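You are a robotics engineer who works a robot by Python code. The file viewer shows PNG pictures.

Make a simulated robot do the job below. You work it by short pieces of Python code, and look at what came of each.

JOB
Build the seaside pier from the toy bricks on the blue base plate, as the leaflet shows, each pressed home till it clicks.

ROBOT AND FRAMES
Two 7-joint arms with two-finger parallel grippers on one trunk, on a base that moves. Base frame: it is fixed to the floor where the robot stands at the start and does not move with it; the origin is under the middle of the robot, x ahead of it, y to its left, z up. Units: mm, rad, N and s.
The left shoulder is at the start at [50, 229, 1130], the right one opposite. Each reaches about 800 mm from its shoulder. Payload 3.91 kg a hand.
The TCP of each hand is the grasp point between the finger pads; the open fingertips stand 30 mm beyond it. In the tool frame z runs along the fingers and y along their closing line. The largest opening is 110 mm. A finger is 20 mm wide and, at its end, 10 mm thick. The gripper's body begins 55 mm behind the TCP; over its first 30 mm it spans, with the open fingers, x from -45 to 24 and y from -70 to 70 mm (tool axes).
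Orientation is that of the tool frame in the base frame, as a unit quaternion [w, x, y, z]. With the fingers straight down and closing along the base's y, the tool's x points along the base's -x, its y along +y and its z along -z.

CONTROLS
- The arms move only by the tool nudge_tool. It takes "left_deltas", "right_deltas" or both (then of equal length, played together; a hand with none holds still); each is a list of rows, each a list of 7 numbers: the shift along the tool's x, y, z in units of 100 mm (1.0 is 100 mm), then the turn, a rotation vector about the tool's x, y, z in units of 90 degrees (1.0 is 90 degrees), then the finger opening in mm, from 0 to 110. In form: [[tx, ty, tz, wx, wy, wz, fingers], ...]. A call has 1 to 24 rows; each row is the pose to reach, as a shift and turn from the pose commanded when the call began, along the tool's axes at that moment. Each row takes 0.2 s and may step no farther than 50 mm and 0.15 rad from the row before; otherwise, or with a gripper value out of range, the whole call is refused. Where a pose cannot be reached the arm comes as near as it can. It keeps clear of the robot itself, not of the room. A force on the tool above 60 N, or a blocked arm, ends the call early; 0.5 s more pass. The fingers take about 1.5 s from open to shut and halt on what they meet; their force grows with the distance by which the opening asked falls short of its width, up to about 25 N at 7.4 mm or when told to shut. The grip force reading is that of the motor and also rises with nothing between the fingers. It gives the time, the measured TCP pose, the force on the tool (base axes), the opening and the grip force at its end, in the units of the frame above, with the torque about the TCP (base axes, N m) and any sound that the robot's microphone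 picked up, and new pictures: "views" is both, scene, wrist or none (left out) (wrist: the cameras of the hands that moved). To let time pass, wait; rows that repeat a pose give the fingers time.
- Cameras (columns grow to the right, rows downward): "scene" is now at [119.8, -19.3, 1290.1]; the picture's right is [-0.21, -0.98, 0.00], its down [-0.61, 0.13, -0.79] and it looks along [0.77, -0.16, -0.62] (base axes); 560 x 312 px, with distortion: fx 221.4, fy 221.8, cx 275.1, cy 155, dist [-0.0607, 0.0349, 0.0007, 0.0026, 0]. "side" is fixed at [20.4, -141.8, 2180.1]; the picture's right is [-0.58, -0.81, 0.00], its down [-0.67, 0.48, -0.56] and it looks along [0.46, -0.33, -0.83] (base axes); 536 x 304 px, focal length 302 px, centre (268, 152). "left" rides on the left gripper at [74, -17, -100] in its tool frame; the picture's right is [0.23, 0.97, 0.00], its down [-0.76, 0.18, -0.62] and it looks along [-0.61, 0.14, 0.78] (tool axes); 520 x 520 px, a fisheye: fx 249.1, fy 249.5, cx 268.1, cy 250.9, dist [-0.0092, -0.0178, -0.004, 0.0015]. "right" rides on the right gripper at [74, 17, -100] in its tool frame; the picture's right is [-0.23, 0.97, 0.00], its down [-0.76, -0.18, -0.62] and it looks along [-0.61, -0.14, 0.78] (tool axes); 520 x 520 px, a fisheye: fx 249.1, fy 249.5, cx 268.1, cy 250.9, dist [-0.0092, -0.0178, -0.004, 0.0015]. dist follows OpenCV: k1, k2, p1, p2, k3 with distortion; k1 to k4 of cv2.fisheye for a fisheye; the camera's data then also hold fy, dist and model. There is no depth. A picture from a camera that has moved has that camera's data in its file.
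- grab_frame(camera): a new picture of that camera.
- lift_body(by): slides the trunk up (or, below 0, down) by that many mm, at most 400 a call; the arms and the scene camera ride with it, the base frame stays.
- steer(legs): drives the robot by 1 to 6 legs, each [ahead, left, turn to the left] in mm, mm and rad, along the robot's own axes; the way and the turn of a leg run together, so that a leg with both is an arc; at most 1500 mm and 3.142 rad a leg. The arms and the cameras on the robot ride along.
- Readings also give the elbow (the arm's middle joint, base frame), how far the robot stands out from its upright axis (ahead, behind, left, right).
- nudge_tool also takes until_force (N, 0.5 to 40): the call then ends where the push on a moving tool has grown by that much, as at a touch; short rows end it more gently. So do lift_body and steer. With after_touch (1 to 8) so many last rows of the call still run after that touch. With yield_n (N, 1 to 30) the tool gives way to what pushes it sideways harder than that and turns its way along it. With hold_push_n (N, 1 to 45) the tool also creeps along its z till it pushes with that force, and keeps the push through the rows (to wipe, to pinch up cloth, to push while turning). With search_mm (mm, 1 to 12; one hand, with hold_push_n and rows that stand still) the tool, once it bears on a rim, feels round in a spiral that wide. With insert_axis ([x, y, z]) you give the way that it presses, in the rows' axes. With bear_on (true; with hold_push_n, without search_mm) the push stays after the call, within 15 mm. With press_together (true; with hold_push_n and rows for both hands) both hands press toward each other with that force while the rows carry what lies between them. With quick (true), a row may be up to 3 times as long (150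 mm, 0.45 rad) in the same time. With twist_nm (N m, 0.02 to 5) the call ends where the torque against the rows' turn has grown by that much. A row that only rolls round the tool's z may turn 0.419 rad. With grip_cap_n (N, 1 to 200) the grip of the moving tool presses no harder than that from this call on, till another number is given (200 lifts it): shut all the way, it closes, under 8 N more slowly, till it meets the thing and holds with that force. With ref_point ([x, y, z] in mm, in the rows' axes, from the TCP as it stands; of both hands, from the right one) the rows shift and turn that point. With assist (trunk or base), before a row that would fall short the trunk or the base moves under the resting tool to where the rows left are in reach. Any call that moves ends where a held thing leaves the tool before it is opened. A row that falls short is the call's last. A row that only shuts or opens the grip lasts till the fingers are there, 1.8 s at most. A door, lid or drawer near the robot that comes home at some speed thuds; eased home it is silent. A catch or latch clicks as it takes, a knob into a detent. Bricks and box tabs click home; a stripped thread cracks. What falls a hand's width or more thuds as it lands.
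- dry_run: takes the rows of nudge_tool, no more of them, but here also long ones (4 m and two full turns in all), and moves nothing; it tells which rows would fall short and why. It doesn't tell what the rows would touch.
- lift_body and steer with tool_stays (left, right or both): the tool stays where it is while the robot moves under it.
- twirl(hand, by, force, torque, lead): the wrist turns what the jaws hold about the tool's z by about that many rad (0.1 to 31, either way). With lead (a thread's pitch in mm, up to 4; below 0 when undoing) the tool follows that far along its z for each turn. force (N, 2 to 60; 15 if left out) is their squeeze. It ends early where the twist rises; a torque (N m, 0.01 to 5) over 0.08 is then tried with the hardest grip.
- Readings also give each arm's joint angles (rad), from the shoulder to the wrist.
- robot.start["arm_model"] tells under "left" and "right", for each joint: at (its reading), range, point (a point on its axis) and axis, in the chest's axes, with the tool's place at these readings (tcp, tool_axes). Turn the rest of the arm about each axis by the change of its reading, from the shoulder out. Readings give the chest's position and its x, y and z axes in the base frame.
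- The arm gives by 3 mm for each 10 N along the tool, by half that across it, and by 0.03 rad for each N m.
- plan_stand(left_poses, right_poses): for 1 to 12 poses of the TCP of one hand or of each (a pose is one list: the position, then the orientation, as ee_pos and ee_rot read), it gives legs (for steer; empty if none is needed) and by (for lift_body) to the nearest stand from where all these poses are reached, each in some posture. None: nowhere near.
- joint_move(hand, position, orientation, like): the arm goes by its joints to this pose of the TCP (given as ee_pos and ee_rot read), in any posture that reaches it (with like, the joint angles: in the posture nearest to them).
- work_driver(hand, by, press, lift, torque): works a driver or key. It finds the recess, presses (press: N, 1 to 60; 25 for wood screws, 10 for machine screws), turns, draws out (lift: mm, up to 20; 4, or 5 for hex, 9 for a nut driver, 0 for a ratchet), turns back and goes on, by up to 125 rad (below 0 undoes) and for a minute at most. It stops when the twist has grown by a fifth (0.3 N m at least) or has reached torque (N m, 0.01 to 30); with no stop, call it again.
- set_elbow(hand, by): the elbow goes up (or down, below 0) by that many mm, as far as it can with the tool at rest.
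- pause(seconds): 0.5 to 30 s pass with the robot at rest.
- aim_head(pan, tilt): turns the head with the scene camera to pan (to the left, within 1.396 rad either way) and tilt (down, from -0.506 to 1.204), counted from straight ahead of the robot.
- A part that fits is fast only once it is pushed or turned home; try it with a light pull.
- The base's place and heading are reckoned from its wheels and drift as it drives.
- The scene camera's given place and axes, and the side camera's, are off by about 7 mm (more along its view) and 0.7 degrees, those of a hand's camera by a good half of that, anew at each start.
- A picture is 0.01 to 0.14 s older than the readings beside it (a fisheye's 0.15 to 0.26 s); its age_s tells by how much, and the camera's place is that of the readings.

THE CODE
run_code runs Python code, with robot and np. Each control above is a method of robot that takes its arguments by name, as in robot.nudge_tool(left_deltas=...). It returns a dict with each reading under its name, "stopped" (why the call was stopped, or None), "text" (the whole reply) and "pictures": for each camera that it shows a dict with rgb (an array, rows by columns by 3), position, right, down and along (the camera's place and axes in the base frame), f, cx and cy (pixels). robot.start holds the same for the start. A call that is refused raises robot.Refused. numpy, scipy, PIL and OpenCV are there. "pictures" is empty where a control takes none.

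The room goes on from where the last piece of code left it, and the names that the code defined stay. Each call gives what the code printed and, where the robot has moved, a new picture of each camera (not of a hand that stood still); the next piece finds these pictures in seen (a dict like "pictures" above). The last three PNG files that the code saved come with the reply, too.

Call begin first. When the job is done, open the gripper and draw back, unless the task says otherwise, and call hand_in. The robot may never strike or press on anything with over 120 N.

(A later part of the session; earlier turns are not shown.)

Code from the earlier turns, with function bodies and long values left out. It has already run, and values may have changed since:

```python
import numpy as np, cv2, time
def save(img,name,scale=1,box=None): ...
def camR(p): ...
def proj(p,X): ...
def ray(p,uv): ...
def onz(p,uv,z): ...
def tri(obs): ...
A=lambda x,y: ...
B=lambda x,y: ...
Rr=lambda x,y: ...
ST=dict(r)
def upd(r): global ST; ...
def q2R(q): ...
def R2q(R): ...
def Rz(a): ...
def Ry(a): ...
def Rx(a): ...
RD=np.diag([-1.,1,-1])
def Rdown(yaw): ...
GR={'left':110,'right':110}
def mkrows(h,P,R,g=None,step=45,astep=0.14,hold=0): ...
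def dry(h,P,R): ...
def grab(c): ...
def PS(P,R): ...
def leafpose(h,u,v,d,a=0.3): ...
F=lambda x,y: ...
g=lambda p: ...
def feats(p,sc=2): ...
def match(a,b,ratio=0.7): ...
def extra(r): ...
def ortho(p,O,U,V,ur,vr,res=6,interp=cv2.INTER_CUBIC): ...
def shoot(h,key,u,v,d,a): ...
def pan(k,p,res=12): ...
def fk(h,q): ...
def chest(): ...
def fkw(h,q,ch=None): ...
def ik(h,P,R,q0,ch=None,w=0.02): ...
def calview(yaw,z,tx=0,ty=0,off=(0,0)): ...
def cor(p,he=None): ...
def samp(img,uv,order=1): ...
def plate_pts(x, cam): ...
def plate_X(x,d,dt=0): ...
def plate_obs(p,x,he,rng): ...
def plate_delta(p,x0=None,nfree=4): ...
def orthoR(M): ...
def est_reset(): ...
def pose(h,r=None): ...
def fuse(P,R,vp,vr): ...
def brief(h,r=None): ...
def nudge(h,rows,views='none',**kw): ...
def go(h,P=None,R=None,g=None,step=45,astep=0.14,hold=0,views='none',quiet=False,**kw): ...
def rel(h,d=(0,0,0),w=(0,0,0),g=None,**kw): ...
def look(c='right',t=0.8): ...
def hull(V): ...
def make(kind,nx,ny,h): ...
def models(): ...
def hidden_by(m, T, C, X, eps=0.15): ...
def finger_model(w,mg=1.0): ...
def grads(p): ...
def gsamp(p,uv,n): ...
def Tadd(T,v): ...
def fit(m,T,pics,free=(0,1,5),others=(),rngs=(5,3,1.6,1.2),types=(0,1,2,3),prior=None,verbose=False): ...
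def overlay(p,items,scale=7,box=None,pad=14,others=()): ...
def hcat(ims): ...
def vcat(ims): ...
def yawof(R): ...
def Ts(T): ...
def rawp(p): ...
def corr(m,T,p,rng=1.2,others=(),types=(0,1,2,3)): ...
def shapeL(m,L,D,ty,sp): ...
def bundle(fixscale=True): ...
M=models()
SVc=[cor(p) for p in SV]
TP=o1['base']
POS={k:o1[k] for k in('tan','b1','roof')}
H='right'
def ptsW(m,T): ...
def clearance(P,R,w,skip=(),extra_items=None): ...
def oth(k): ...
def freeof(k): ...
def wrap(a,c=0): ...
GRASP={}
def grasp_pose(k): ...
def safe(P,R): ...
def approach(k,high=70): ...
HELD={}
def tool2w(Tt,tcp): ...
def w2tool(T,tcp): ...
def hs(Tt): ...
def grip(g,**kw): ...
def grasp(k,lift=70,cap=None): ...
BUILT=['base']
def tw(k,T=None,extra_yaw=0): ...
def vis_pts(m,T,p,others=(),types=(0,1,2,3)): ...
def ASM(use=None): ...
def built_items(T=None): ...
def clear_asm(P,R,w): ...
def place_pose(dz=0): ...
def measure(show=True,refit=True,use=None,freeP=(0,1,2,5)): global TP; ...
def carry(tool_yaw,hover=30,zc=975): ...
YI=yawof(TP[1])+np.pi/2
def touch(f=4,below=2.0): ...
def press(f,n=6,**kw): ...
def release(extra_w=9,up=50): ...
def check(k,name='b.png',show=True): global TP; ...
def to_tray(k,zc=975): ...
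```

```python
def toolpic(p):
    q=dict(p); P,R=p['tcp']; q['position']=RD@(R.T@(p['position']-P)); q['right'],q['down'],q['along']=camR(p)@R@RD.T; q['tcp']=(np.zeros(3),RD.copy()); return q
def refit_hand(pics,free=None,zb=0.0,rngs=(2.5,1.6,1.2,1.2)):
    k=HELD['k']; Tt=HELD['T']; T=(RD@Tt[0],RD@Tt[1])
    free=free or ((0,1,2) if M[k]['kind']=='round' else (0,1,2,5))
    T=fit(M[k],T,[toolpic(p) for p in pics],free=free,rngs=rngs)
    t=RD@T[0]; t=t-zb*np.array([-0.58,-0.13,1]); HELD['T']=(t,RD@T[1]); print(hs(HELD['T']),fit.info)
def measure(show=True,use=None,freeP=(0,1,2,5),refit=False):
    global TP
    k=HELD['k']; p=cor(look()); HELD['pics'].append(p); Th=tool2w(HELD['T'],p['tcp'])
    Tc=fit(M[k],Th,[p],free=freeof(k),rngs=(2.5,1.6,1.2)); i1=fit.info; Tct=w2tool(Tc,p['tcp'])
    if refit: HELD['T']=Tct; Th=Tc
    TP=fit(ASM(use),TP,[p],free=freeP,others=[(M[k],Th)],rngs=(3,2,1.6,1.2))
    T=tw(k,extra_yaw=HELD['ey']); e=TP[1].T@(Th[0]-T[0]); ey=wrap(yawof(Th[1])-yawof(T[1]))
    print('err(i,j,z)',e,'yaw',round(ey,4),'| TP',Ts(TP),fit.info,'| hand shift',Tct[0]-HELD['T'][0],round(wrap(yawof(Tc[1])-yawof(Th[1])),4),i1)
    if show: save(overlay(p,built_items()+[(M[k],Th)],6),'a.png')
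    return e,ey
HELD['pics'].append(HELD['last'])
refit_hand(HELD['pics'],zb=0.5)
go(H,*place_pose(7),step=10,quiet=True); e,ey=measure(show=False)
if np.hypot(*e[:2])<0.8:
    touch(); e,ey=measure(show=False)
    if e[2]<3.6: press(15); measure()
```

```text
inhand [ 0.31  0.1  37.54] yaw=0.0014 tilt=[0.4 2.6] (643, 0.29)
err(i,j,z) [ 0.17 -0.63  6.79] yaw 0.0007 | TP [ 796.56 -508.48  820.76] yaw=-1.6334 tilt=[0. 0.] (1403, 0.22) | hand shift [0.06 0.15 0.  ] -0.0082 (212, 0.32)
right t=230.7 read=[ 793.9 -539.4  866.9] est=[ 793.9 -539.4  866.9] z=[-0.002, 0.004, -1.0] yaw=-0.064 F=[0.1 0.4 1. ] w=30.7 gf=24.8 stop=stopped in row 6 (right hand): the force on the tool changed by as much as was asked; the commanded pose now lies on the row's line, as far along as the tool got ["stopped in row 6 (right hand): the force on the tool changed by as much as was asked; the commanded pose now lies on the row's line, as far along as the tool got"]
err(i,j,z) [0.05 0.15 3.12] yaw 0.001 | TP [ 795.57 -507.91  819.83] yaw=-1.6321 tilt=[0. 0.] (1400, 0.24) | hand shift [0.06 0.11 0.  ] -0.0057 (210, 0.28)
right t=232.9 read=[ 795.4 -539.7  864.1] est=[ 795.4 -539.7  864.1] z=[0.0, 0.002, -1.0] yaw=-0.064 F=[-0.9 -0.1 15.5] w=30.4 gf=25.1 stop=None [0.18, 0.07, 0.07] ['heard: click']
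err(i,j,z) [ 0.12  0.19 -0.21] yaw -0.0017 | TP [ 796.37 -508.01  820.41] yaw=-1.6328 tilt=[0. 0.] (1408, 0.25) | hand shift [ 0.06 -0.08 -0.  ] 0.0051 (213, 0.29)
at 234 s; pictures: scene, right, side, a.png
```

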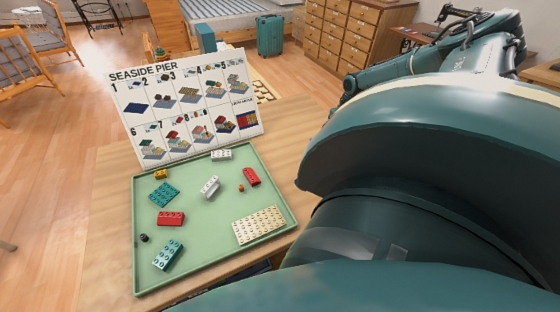

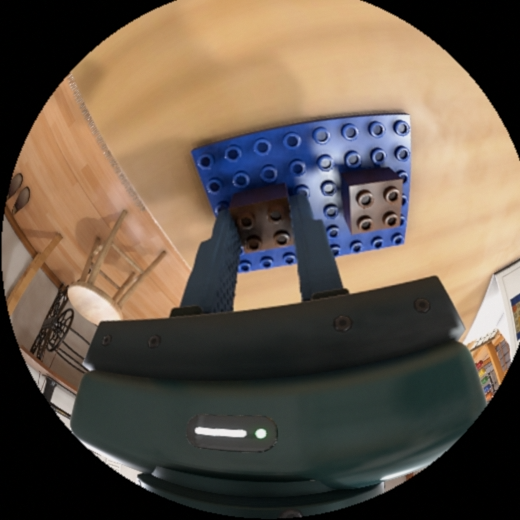

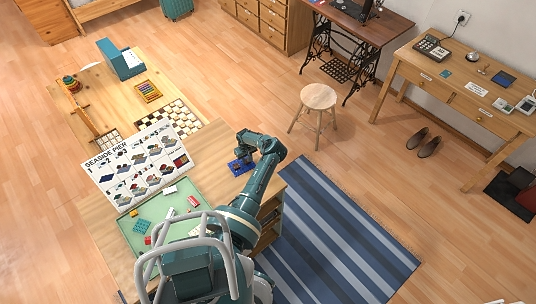

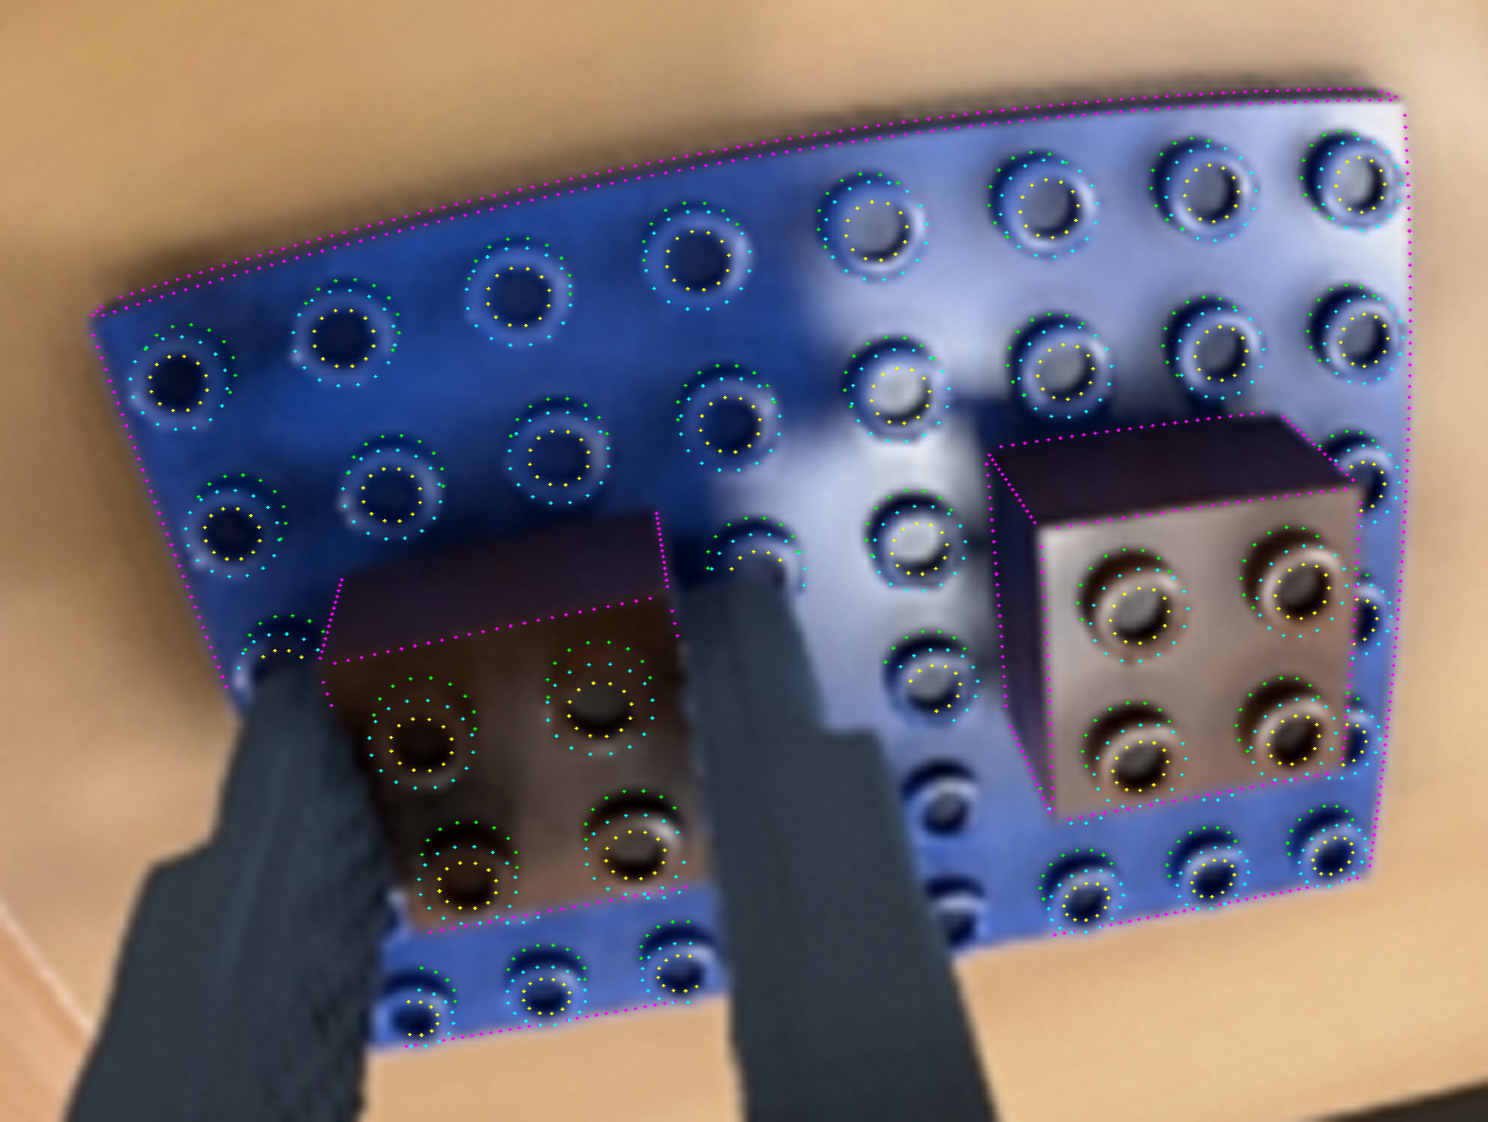

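```python
release()
GRASP['tan']=dict(dyaw=np.pi,tip=1.0,open=73,pre=30)
print(grasp_pose('tan'))
to_tray('tan'); P,R=grasp_pose('tan'); safe(P+[0,0,60],R); go(H,P+[0,0,60],R); pa=cor(look()); print(ST['right_joint angles'],ST['right_elbow'])
safe(P+[45,0,60],R); go(H,P+[45,0,60],R); pb=cor(look())
T=fit(M['tan'],POS['tan'],[pa,pb],free=(0,1,2,5),rngs=(3,1.6,1.2)); print(Ts(T),fit.info); POS['tan']=T
def loc_ortho(p,T,z,ur,vr,res=8):
    im=ortho(p,T[0]+[0,0,z],T[1][:,0],T[1][:,1],ur,vr,res)
    for v in range(int(np.ceil(vr[0]/5))*5,int(vr[1]),5):
        y=int((vr[1]-v)*res); cv2.line(im,(0,y),(14,y),(255,0,0),1); cv2.putText(im,str(v),(16,y+4),0,0.45,(255,0,0),1)
    return im
save(vcat([hcat([loc_ortho(p,T,z,(-45,45),(-62,-20)) for z in(0,12)]) for p in(pa,pb,SVc[1])]),'a.png')
```

```text
right t=235.5 read=[ 796.7 -540.8  863. ] est=[ 794.86 -540.22  864.15] z=[0.0, 0.001, -1.0] yaw=-0.065 F=[-0.1  0.1 -0.1] w=39.2 gf=0.0 stop=None []
check b2 [ 0.2  -0.22  0.13] -0.0006 (291, 0.21) TP [ 797.54 -508.63  819.87] yaw=-1.6325 tilt=[0. 0.]
(array([ 597.96, -177.16,  857.  ]), array([[ 0.1 , -0.99,  0.  ],
       [-0.99, -0.1 ,  0.  ],
       [ 0.  ,  0.  , -1.  ]]))
right t=244.1 read=[ 598.6 -177.6  916.6] est=[ 597.96 -177.16  917.  ] z=[-0.0, -0.0, -1.0] yaw=1.673 F=[ 0.4 -0.6  0.2] w=72.3 gf=0.0 stop=None []
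[0.763, 1.309, -1.185, 2.436, 1.138, -1.463, 0.021] [614.7, -476.1, 1147.1]
right t=245.5 read=[ 641.9 -176.4  917.1] est=[ 642.96 -177.16  917.  ] z=[0.0, 0.0, -1.0] yaw=1.673 F=[ 0.  -0.3 -0.2] w=72.3 gf=0.1 stop=None []
[ 598.06 -176.89  825.49] yaw=-1.4692 tilt=[0. 0.] (2242, 0.18)
at 246 s; pictures: scene, right, side, b.png, a.png
```

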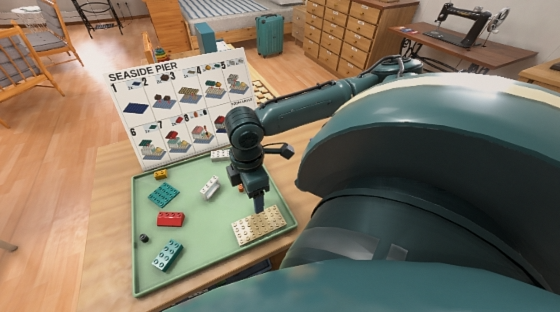

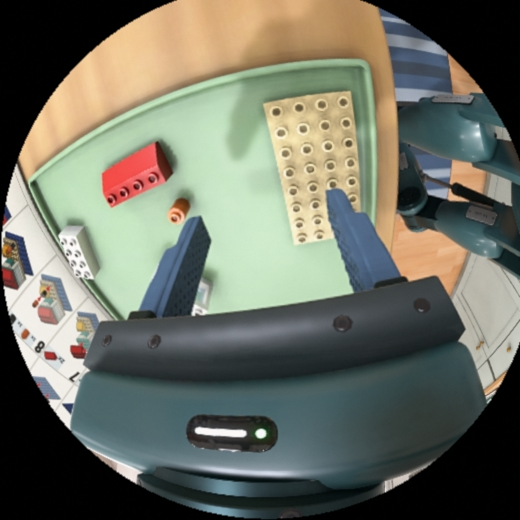

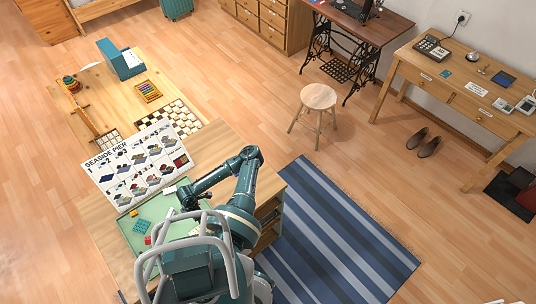

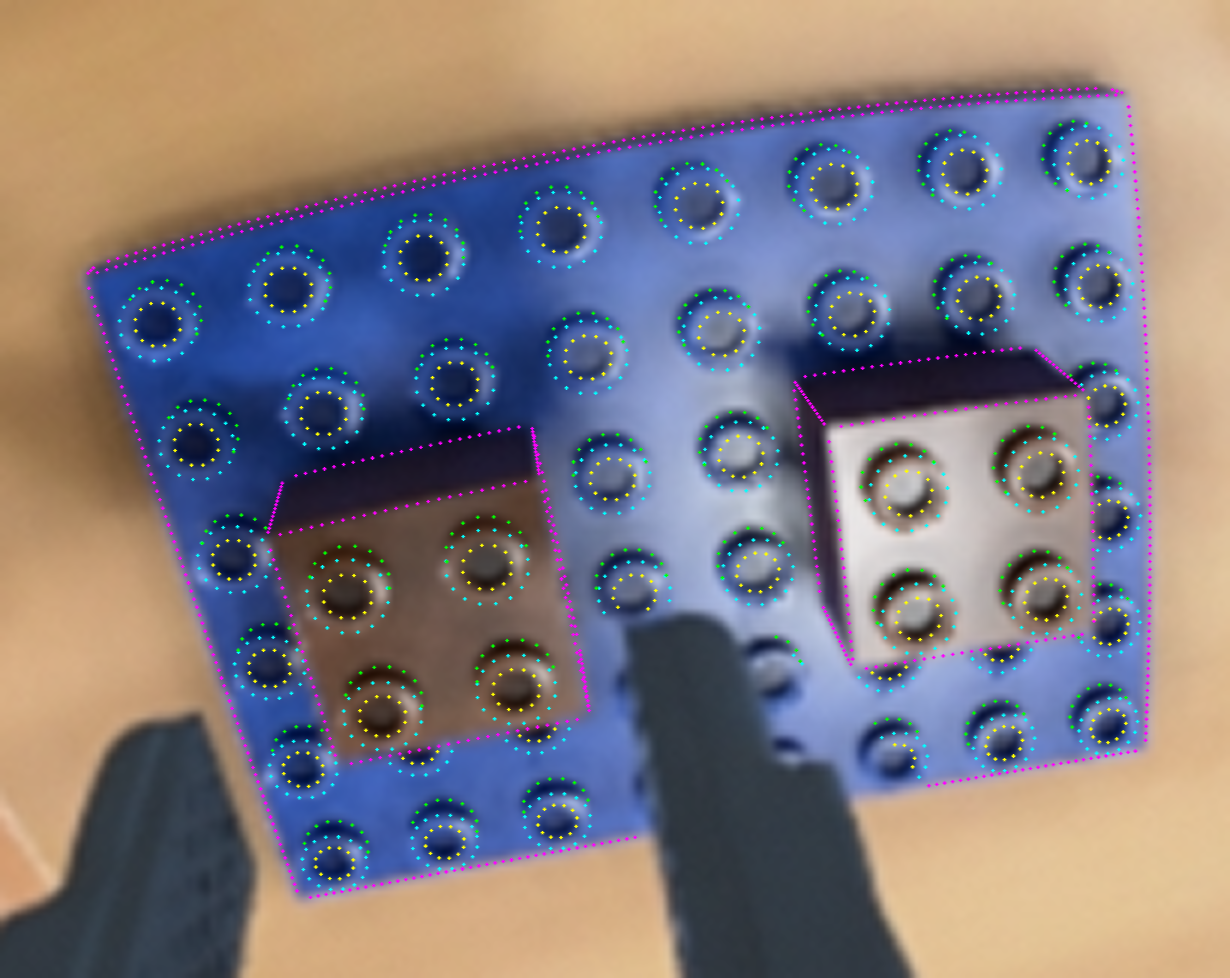

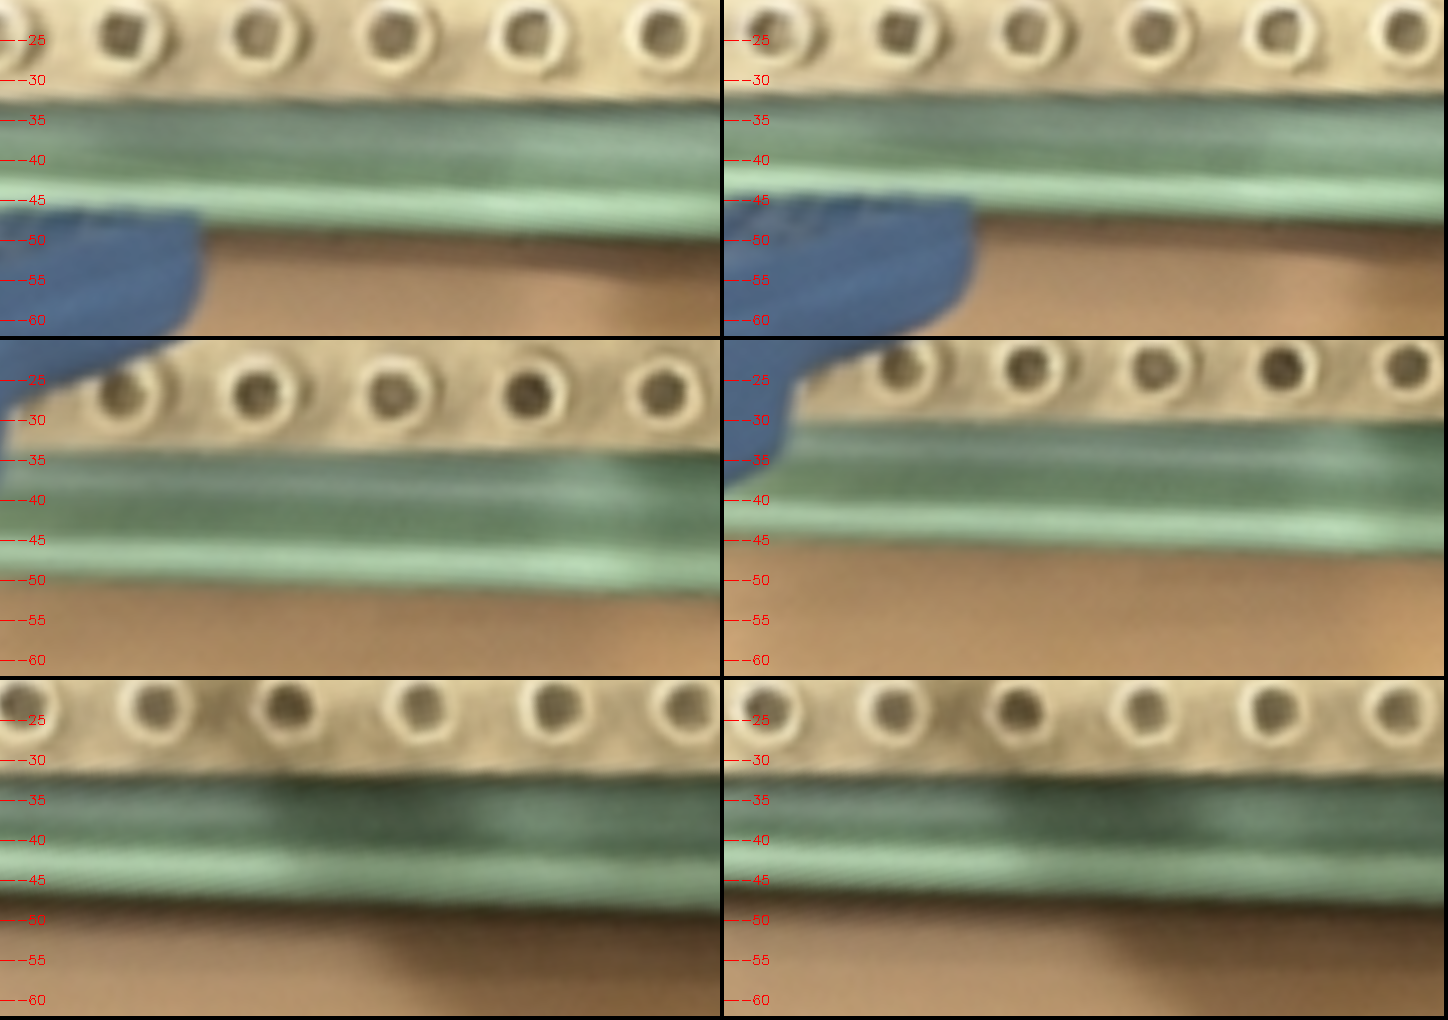

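```python
P,R=grasp_pose('tan'); T=POS['tan']
go(H,[P[0],P[1],885],R,g=6,hold=6); look()
safe([P[0],P[1],864],R); go(H,[P[0],P[1],871],R,step=7)
r=go(H,[P[0],P[1],862],R,step=0.8,until_force=2.5)
if r['stopped']:
    d=pose(H)[1].T@T[1][:,1]*22/100
    rows=[[0,0,0,0,0,0,6]]*2+[[float(d[0]*i/10),float(d[1]*i/10),0,0,0,0,6] for i in range(1,11)]
    r=nudge(H,rows,hold_push_n=3); print(brief(H),extra(r))
    rel(H,(0,0,50),step=15); go(H,g=80,hold=5); p=cor(look())
    T2=fit(M['tan'],(T[0]+T[1][:,1]*21,T[1]),[p],rngs=(8,6,4,3,1.6,1.2)); print(Ts(T2),fit.info)
    save(overlay(p,[(M['tan'],T2)],5,pad=45),'a.png')
```

```text
right t=247.9 read=[ 598.2 -175.5  883.6] est=[ 598.06 -176.89  885.  ] z=[-0.0, -0.0, -1.0] yaw=1.672 F=[ 0.3 -0.5 -0.2] w=6.0 gf=0.2 stop=None []
right t=249.5 read=[ 599.1 -176.1  869.9] est=[ 598.06 -176.89  871.  ] z=[0.0, -0.0, -1.0] yaw=1.672 F=[0.6 0.4 0.3] w=6.0 gf=0.1 stop=None []
right t=251.9 read=[ 599.6 -175.2  865.4] est=[ 599.6 -175.2  865.4] z=[0.0, -0.003, -1.0] yaw=1.671 F=[-0.8  0.  -0.4] w=6.0 gf=0.1 stop=stopped in row 9 (right hand): the force on the tool changed by as much as was asked; the commanded pose now lies on the row's line, as far along as the tool got ["stopped in row 9 (right hand): the force on the tool changed by as much as was asked; the commanded pose now lies on the row's line, as far along as the tool got"]
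right t=254.6 read=[ 619.8 -174.2  864.9] est=[ 619.8 -174.2  864.9] z=[0.0, -0.003, -1.0] yaw=1.674 F=[-0.9  0.3  3.2] w=6.0 gf=0.1 stop=None []
right t=255.7 read=[ 621.  -174.9  915.2] est=[ 619.8 -174.2  914.9] z=[0.0, -0.003, -1.0] yaw=1.674 F=[ 0.1 -0.5 -0.2] w=6.0 gf=0.0 stop=None []
right t=258.1 read=[ 621.1 -174.9  915.2] est=[ 619.8 -174.2  914.9] z=[0.0, -0.003, -1.0] yaw=1.674 F=[-0.8  0.5 -0.8] w=79.7 gf=0.0 stop=None []
[ 618.36 -174.29  825.49] yaw=-1.4697 tilt=[0. 0.] (1229, 0.18)
at 259 s; pictures: scene, right, side, a.png
```

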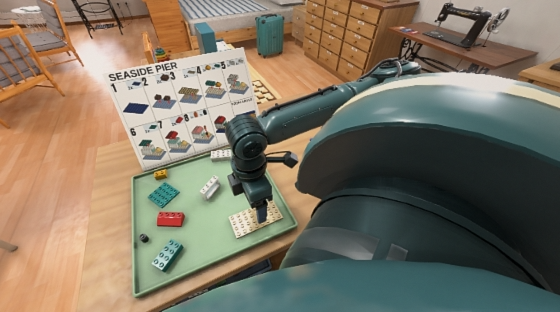

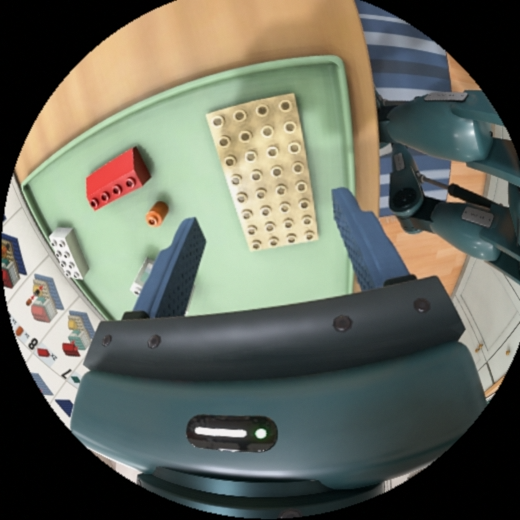

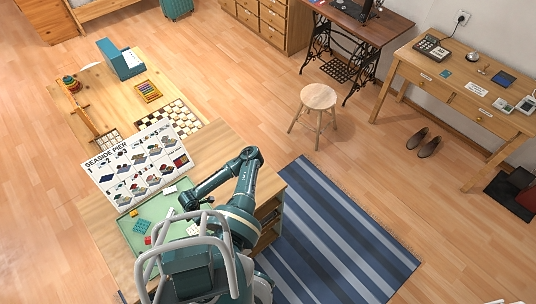

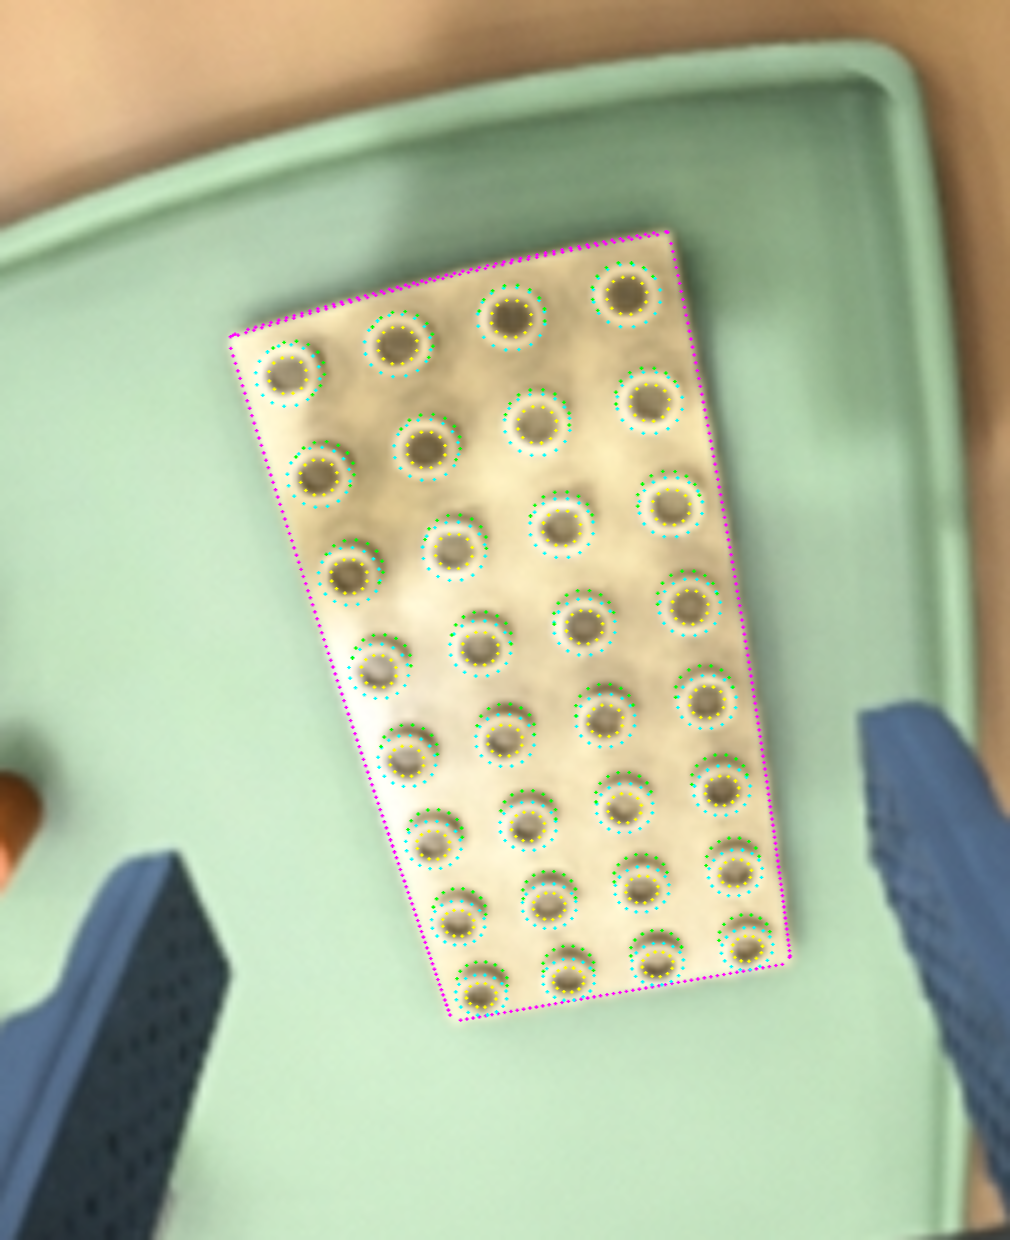

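```python
POS['tan']=T2
def grasp(k,lift=70,cap=None,floor=False,zb=0.5):
    P,R=grasp_pose(k)
    if floor:
        r=go(H,P+[0,0,5],R,step=8,until_force=6,quiet=True)
        if r['stopped']: return False
        p=cor(look()); POS[k]=fit(M[k],POS[k],[p],free=(0,1,2,5),others=oth(k),rngs=(3,1.6,1.2)); P,R=grasp_pose(k); print(Ts(POS[k]),pose(H)[0])
        r=go(H,P+[0,0,-4.5],R,step=0.7,until_force=2.5,quiet=True); look(t=0.5)
        rel(H,(0,0,1.1),quiet=True)
    else:
        r=go(H,P,R,step=8,until_force=6,quiet=True)
        if r['stopped']: return False
    r=grip(0,**({'grip_cap_n':cap} if cap else {})); p=cor(look(t=1.0)); print(brief(H),extra(r))
    T=fit(M[k],POS[k],[p],free=freeof(k),others=oth(k),rngs=(4,3,1.6,1.2)); Tt=w2tool(T,p['tcp']); print(hs(Tt),fit.info)
    rel(H,(0,0,8),step=4,quiet=True); rel(H,(0,0,lift-8),step=25,quiet=True); p2=cor(look()); print(brief(H))
    HELD.update(k=k,T=Tt,pics=[p2]); del POS[k]
    refit_hand([p2],free=(0,1,2,3,4) if M[k]['kind']=='round' else range(6)); HELD['T']=Tt
    refit_hand([p2],zb=zb)
    save(hcat([overlay(p,[(M[k],T)],5,pad=20),overlay(p2,[(M[k],tool2w(HELD['T'],p2['tcp']))],5,pad=20)]),'a.png')
    return True
P,R=grasp_pose('tan'); print(clearance(P,R,76,skip=('tan',))); safe(P-[0,0,4],R)
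go(H,P+[0,0,25],R,g=76,hold=3); look()
grasp('tan',floor=True,zb=0.0)
```

```text
[(37.7, 'orange'), (45.6, 'r2'), (76.9, 'win')]
right t=259.8 read=[ 618.3 -173.3  879.4] est=[ 618.36 -174.29  881.49] z=[-0.0, 0.0, -1.0] yaw=1.672 F=[ 0.3 -0.4 -0.7] w=75.6 gf=0.0 stop=None []
[ 618.21 -175.21  825.71] yaw=-1.4705 tilt=[0. 0.] [ 618.41 -173.94  861.23]
right t=265.4 read=[ 618.9 -174.2  855.1] est=[ 618.9 -174.2  855.1] z=[-0.006, -0.0, -1.0] yaw=1.671 F=[-0.1  0.3  0.3] w=75.6 gf=0.1 stop=stopped in row 11 (right hand): the force on the tool changed by as much as was asked; the commanded pose now lies on the row's line, as far along as the tool got ["stopped in row 11 (right hand): the force on the tool changed by as much as was asked; the commanded pose now lies on the row's line, as far along as the tool got"]
right t=268.8 read=[ 618.3 -172.7  855.9] est=[ 618.24 -173.92  856.58] z=[-0.003, -0.001, -1.0] yaw=1.672 F=[-0.2  0.3  0.2] w=62.8 gf=25.1 stop=None []
inhand [ 0.46  0.2  30.87] yaw=3.1406 tilt=[-0.3  3.2] (1226, 0.21)
right t=271.3 read=[ 616.9 -176.3  926.7] est=[ 617.68 -174.94  926.17] z=[-0.001, -0.001, -1.0] yaw=1.672 F=[-0.4  0.1 -0.6] w=62.8 gf=24.8 stop=None
inhand [ 0.34 -0.02 32.56] yaw=3.1396 tilt=[-4.5 89.6] (877, 0.36)
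inhand [ 0.34  0.12 31.17] yaw=3.1404 tilt=[-0.3  3.2] (1198, 0.2)
at 271 s; pictures: scene, right, side, a.png
```

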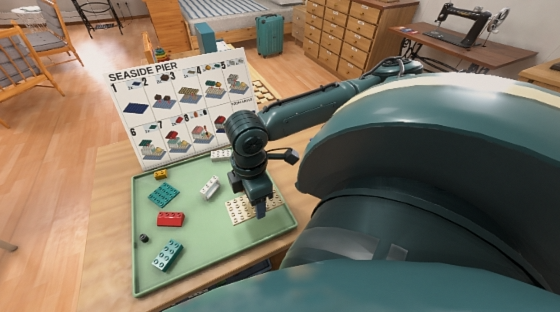

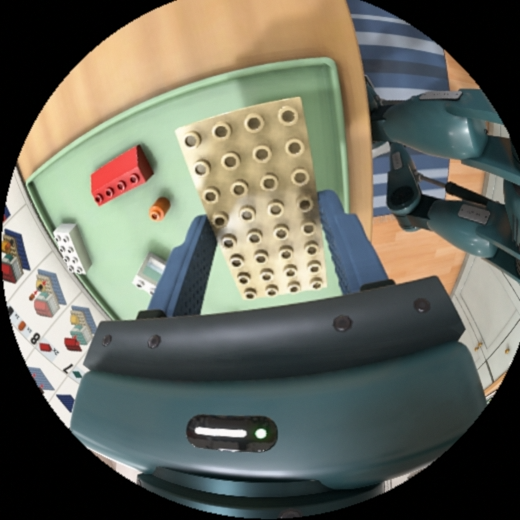

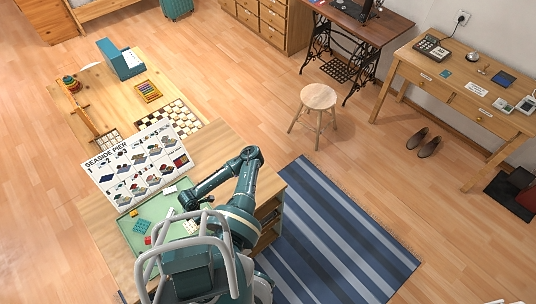

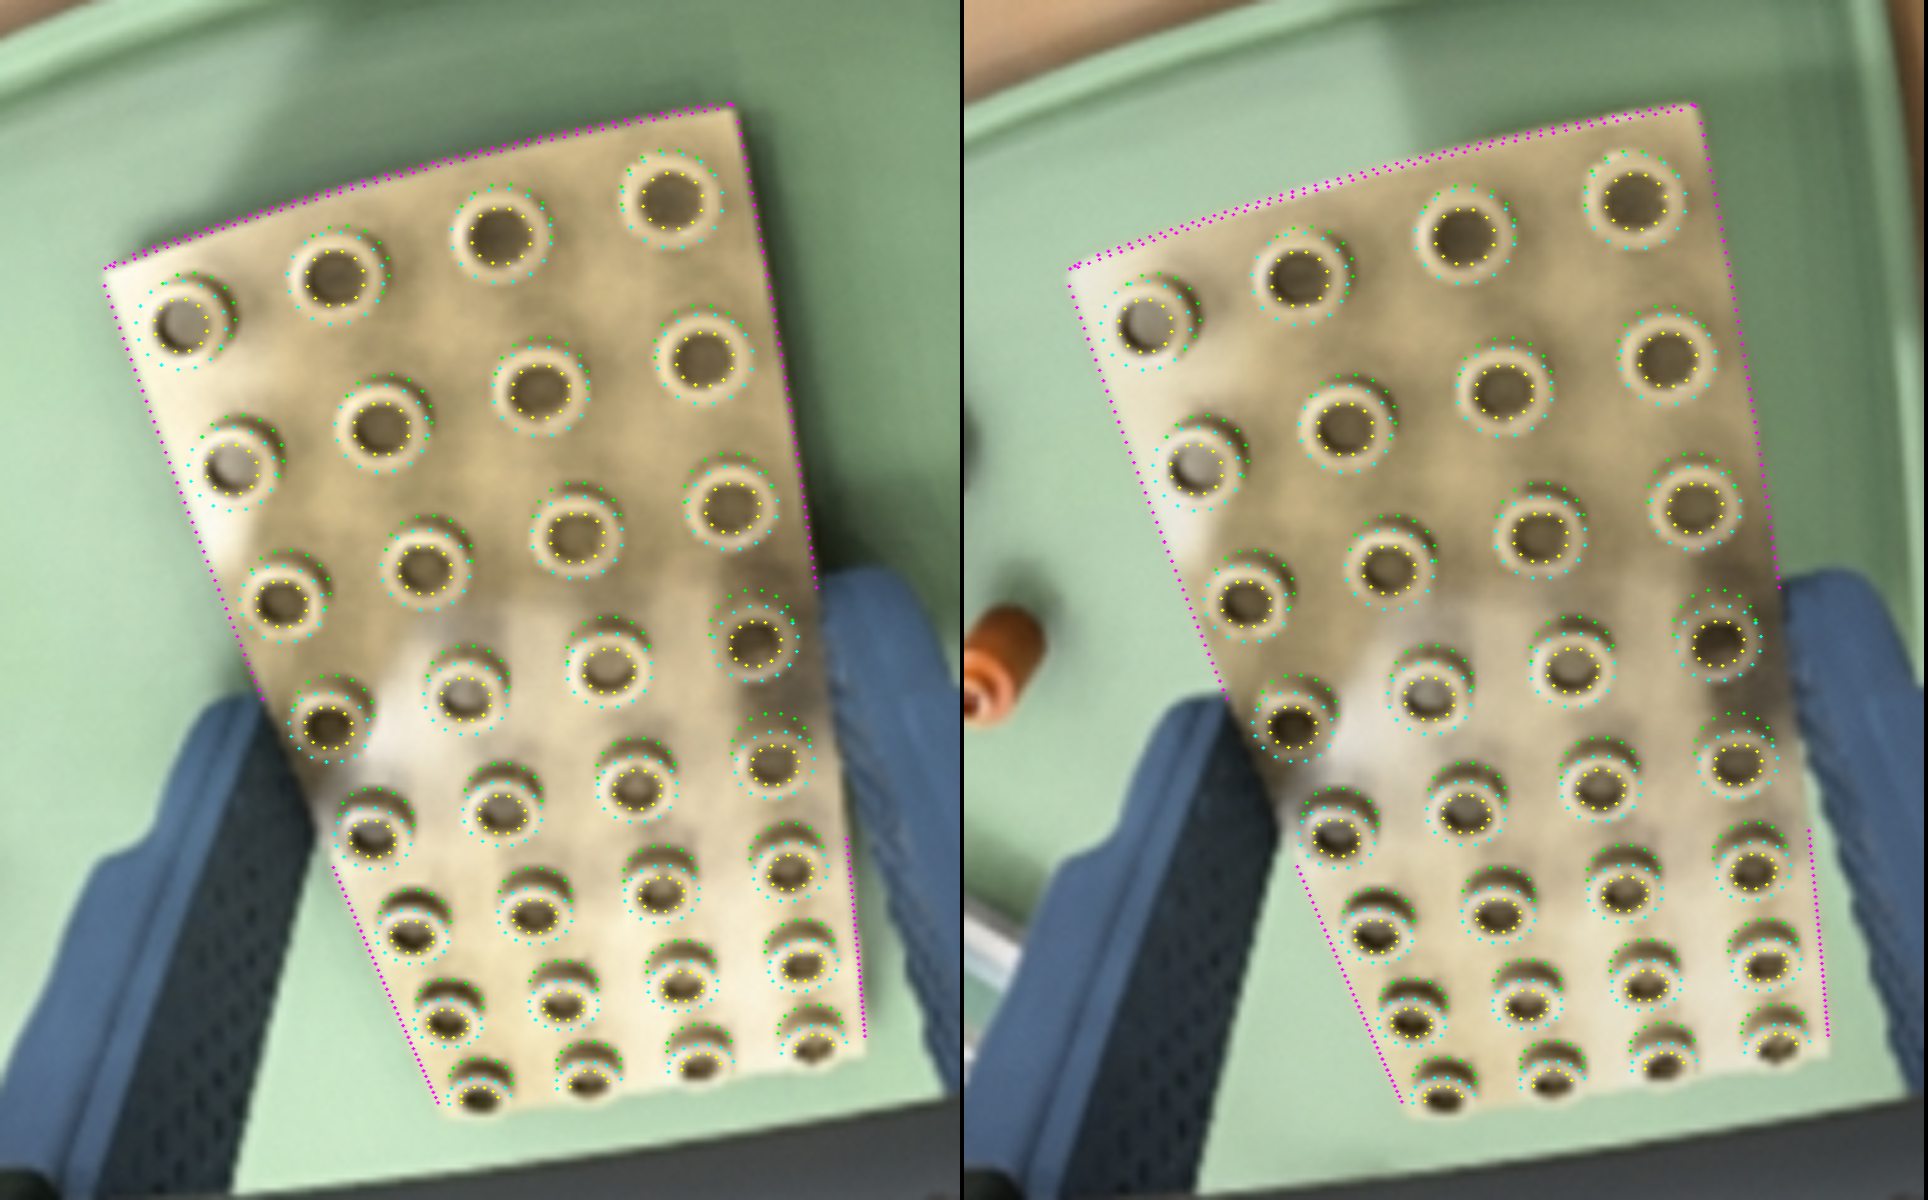

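```python
carry(YI+np.pi/2,hover=30)
P,R=place_pose(25); go(H,P+TP[1][:,1]*45,R,step=20,quiet=True); measure(); 
import shutil; shutil.copy('a.png','b.png')
go(H,*place_pose(9),step=12,quiet=True); e,ey=measure()
refit_hand(HELD['pics'],zb=0,rngs=(1.6,1.2))
```

```text
place [ 797.68 -508.29  876.64] 1.510279491538216 clear [(16.5, 'base'), (17.4, 'b1'), (17.6, 'b2')] [(16.5, 'base'), (21.2, 'b1'), (21.3, 'b2')]
right t=276.3 read=[ 799.4 -508.6  906.5] est=[ 797.68 -508.29  906.64] z=[-0.0, 0.0, -1.0] yaw=1.510 F=[ 0.6 -0.8 -0.4] w=62.8 gf=25.2 stop=None [0.768, 1.765, -1.356, 1.431, 1.827, -1.028, -1.325]
err(i,j,z) [-0.45 45.78 24.57] yaw 0.0044 | TP [ 796.71 -509.6   820.4 ] yaw=-1.6328 tilt=[0. 0.] (973, 0.2) | hand shift [0.01 0.05 0.  ] -0.0002 (1190, 0.23)
err(i,j,z) [-1.11  0.07  8.69] yaw -0.0044 | TP [ 796.66 -510.02  820.51] yaw=-1.6305 tilt=[0. 0.] (426, 0.23) | hand shift [0.01 0.05 0.  ] -0.0001 (1175, 0.23)
inhand [ 0.4   0.16 31.06] yaw=3.1403 tilt=[-0.3  3.2] (3583, 0.21)
at 280 s; pictures: scene, right, side, b.png, a.png
```

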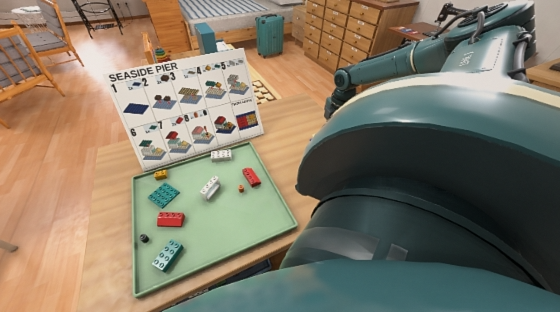

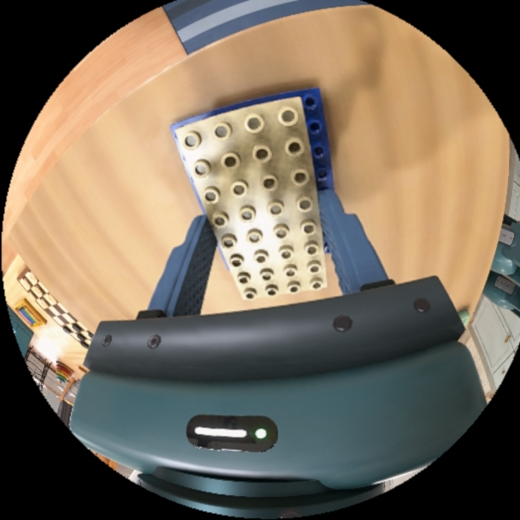

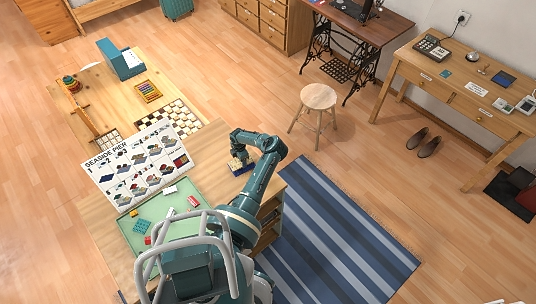

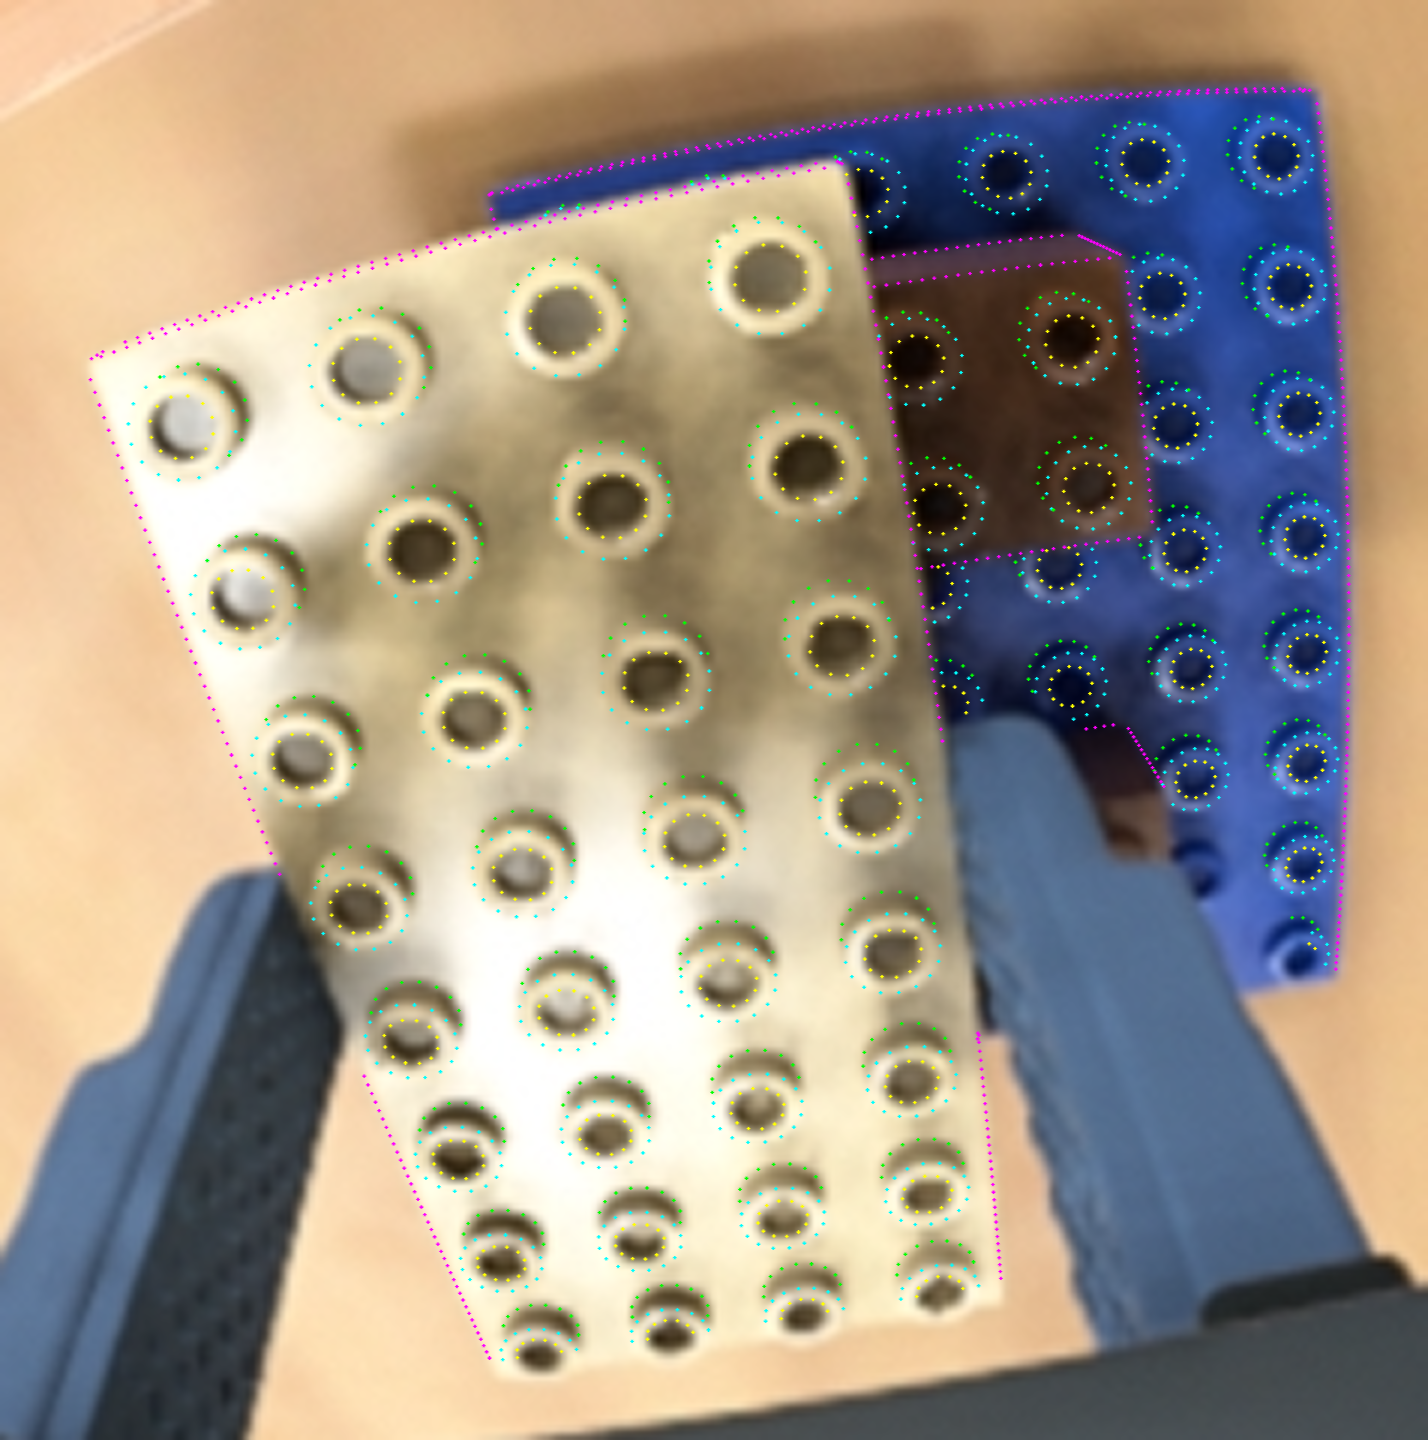

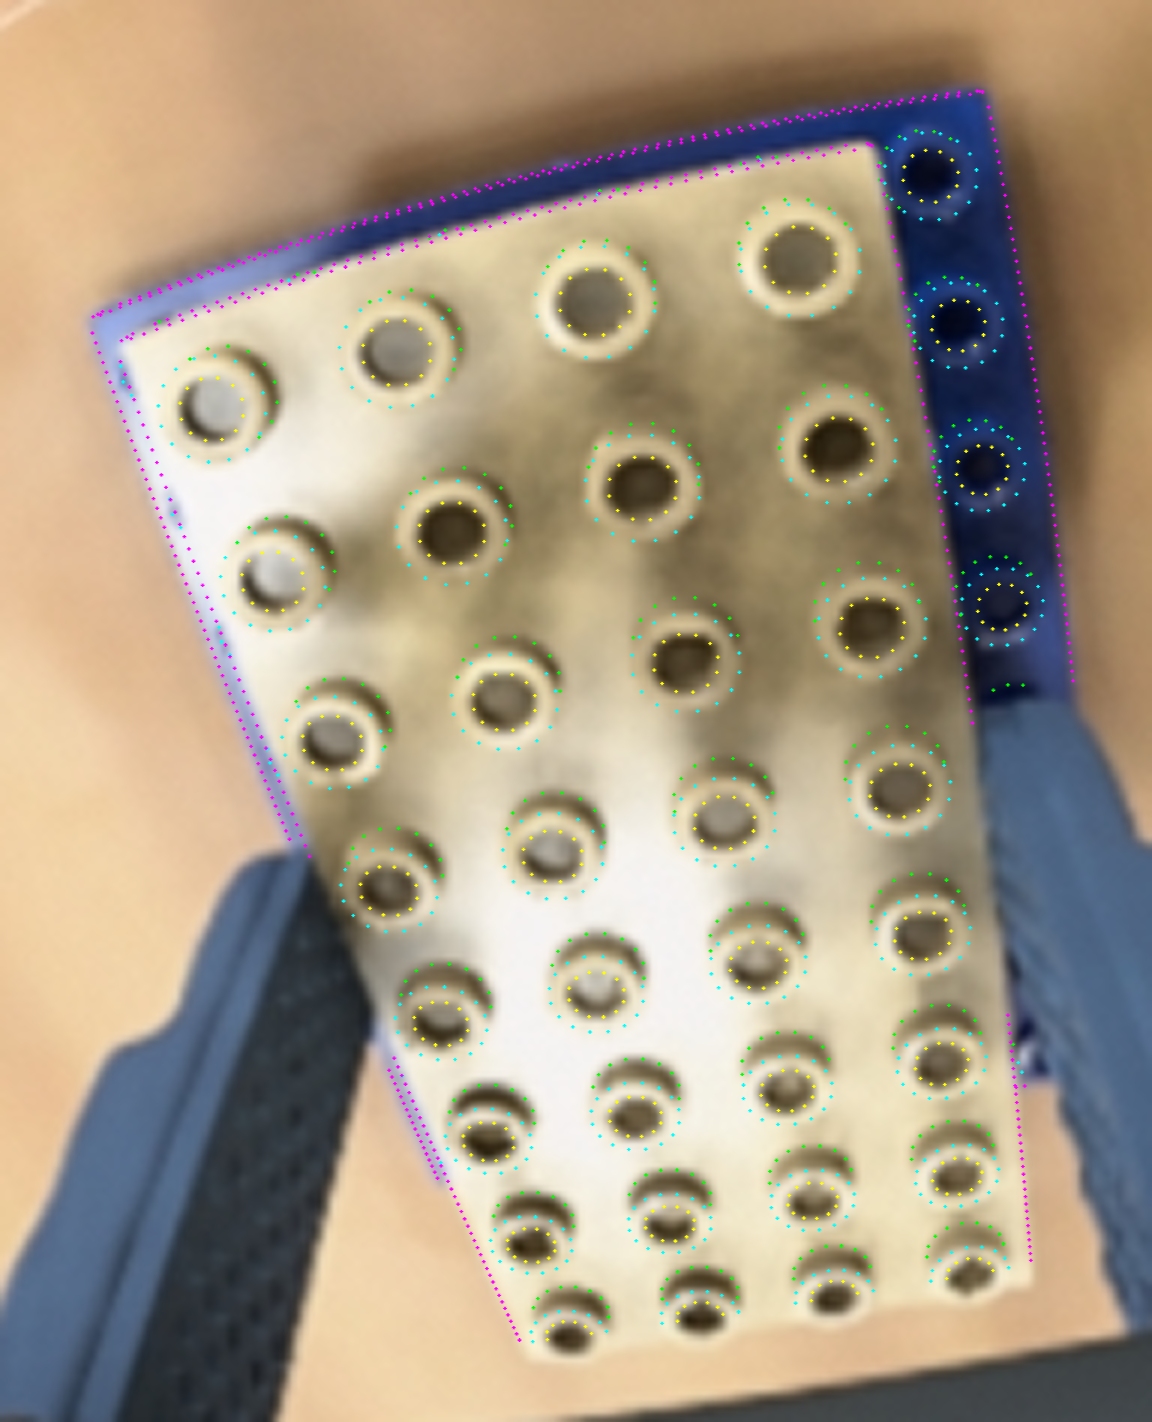

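```python
go(H,*place_pose(6),quiet=True); e,ey=measure(show=False)
if np.hypot(*e[:2])<0.9:
    touch(); e,ey=measure(show=False)
    if e[2]<3.8 and np.hypot(*e[:2])<0.9: press(20); measure()
```

```text
err(i,j,z) [0.61 0.03 6.3 ] yaw -0.005 | TP [ 797.05 -509.13  820.28] yaw=-1.6282 tilt=[0. 0.] (363, 0.25) | hand shift [ 0.01  0.02 -0.  ] 0.0001 (1196, 0.23)
right t=283.0 read=[ 797.6 -508.5  879.1] est=[ 797.6 -508.5  879.1] z=[0.004, -0.004, -1.0] yaw=1.514 F=[ 0.  -0.5  0.3] w=62.8 gf=25.0 stop=stopped in row 4 (right hand): the force on the tool changed by as much as was asked; the commanded pose now lies on the row's line, as far along as the tool got ["stopped in row 4 (right hand): the force on the tool changed by as much as was asked; the commanded pose now lies on the row's line, as far along as the tool got"]
err(i,j,z) [1.86 0.45 5.08] yaw -0.0167 | TP [ 796.67 -507.49  817.99] yaw=-1.6100 tilt=[0. 0.] (331, 0.42) | hand shift [0.02 0.02 0.  ] -0.0001 (1198, 0.22)
at 284 s; pictures: scene, right, side
```

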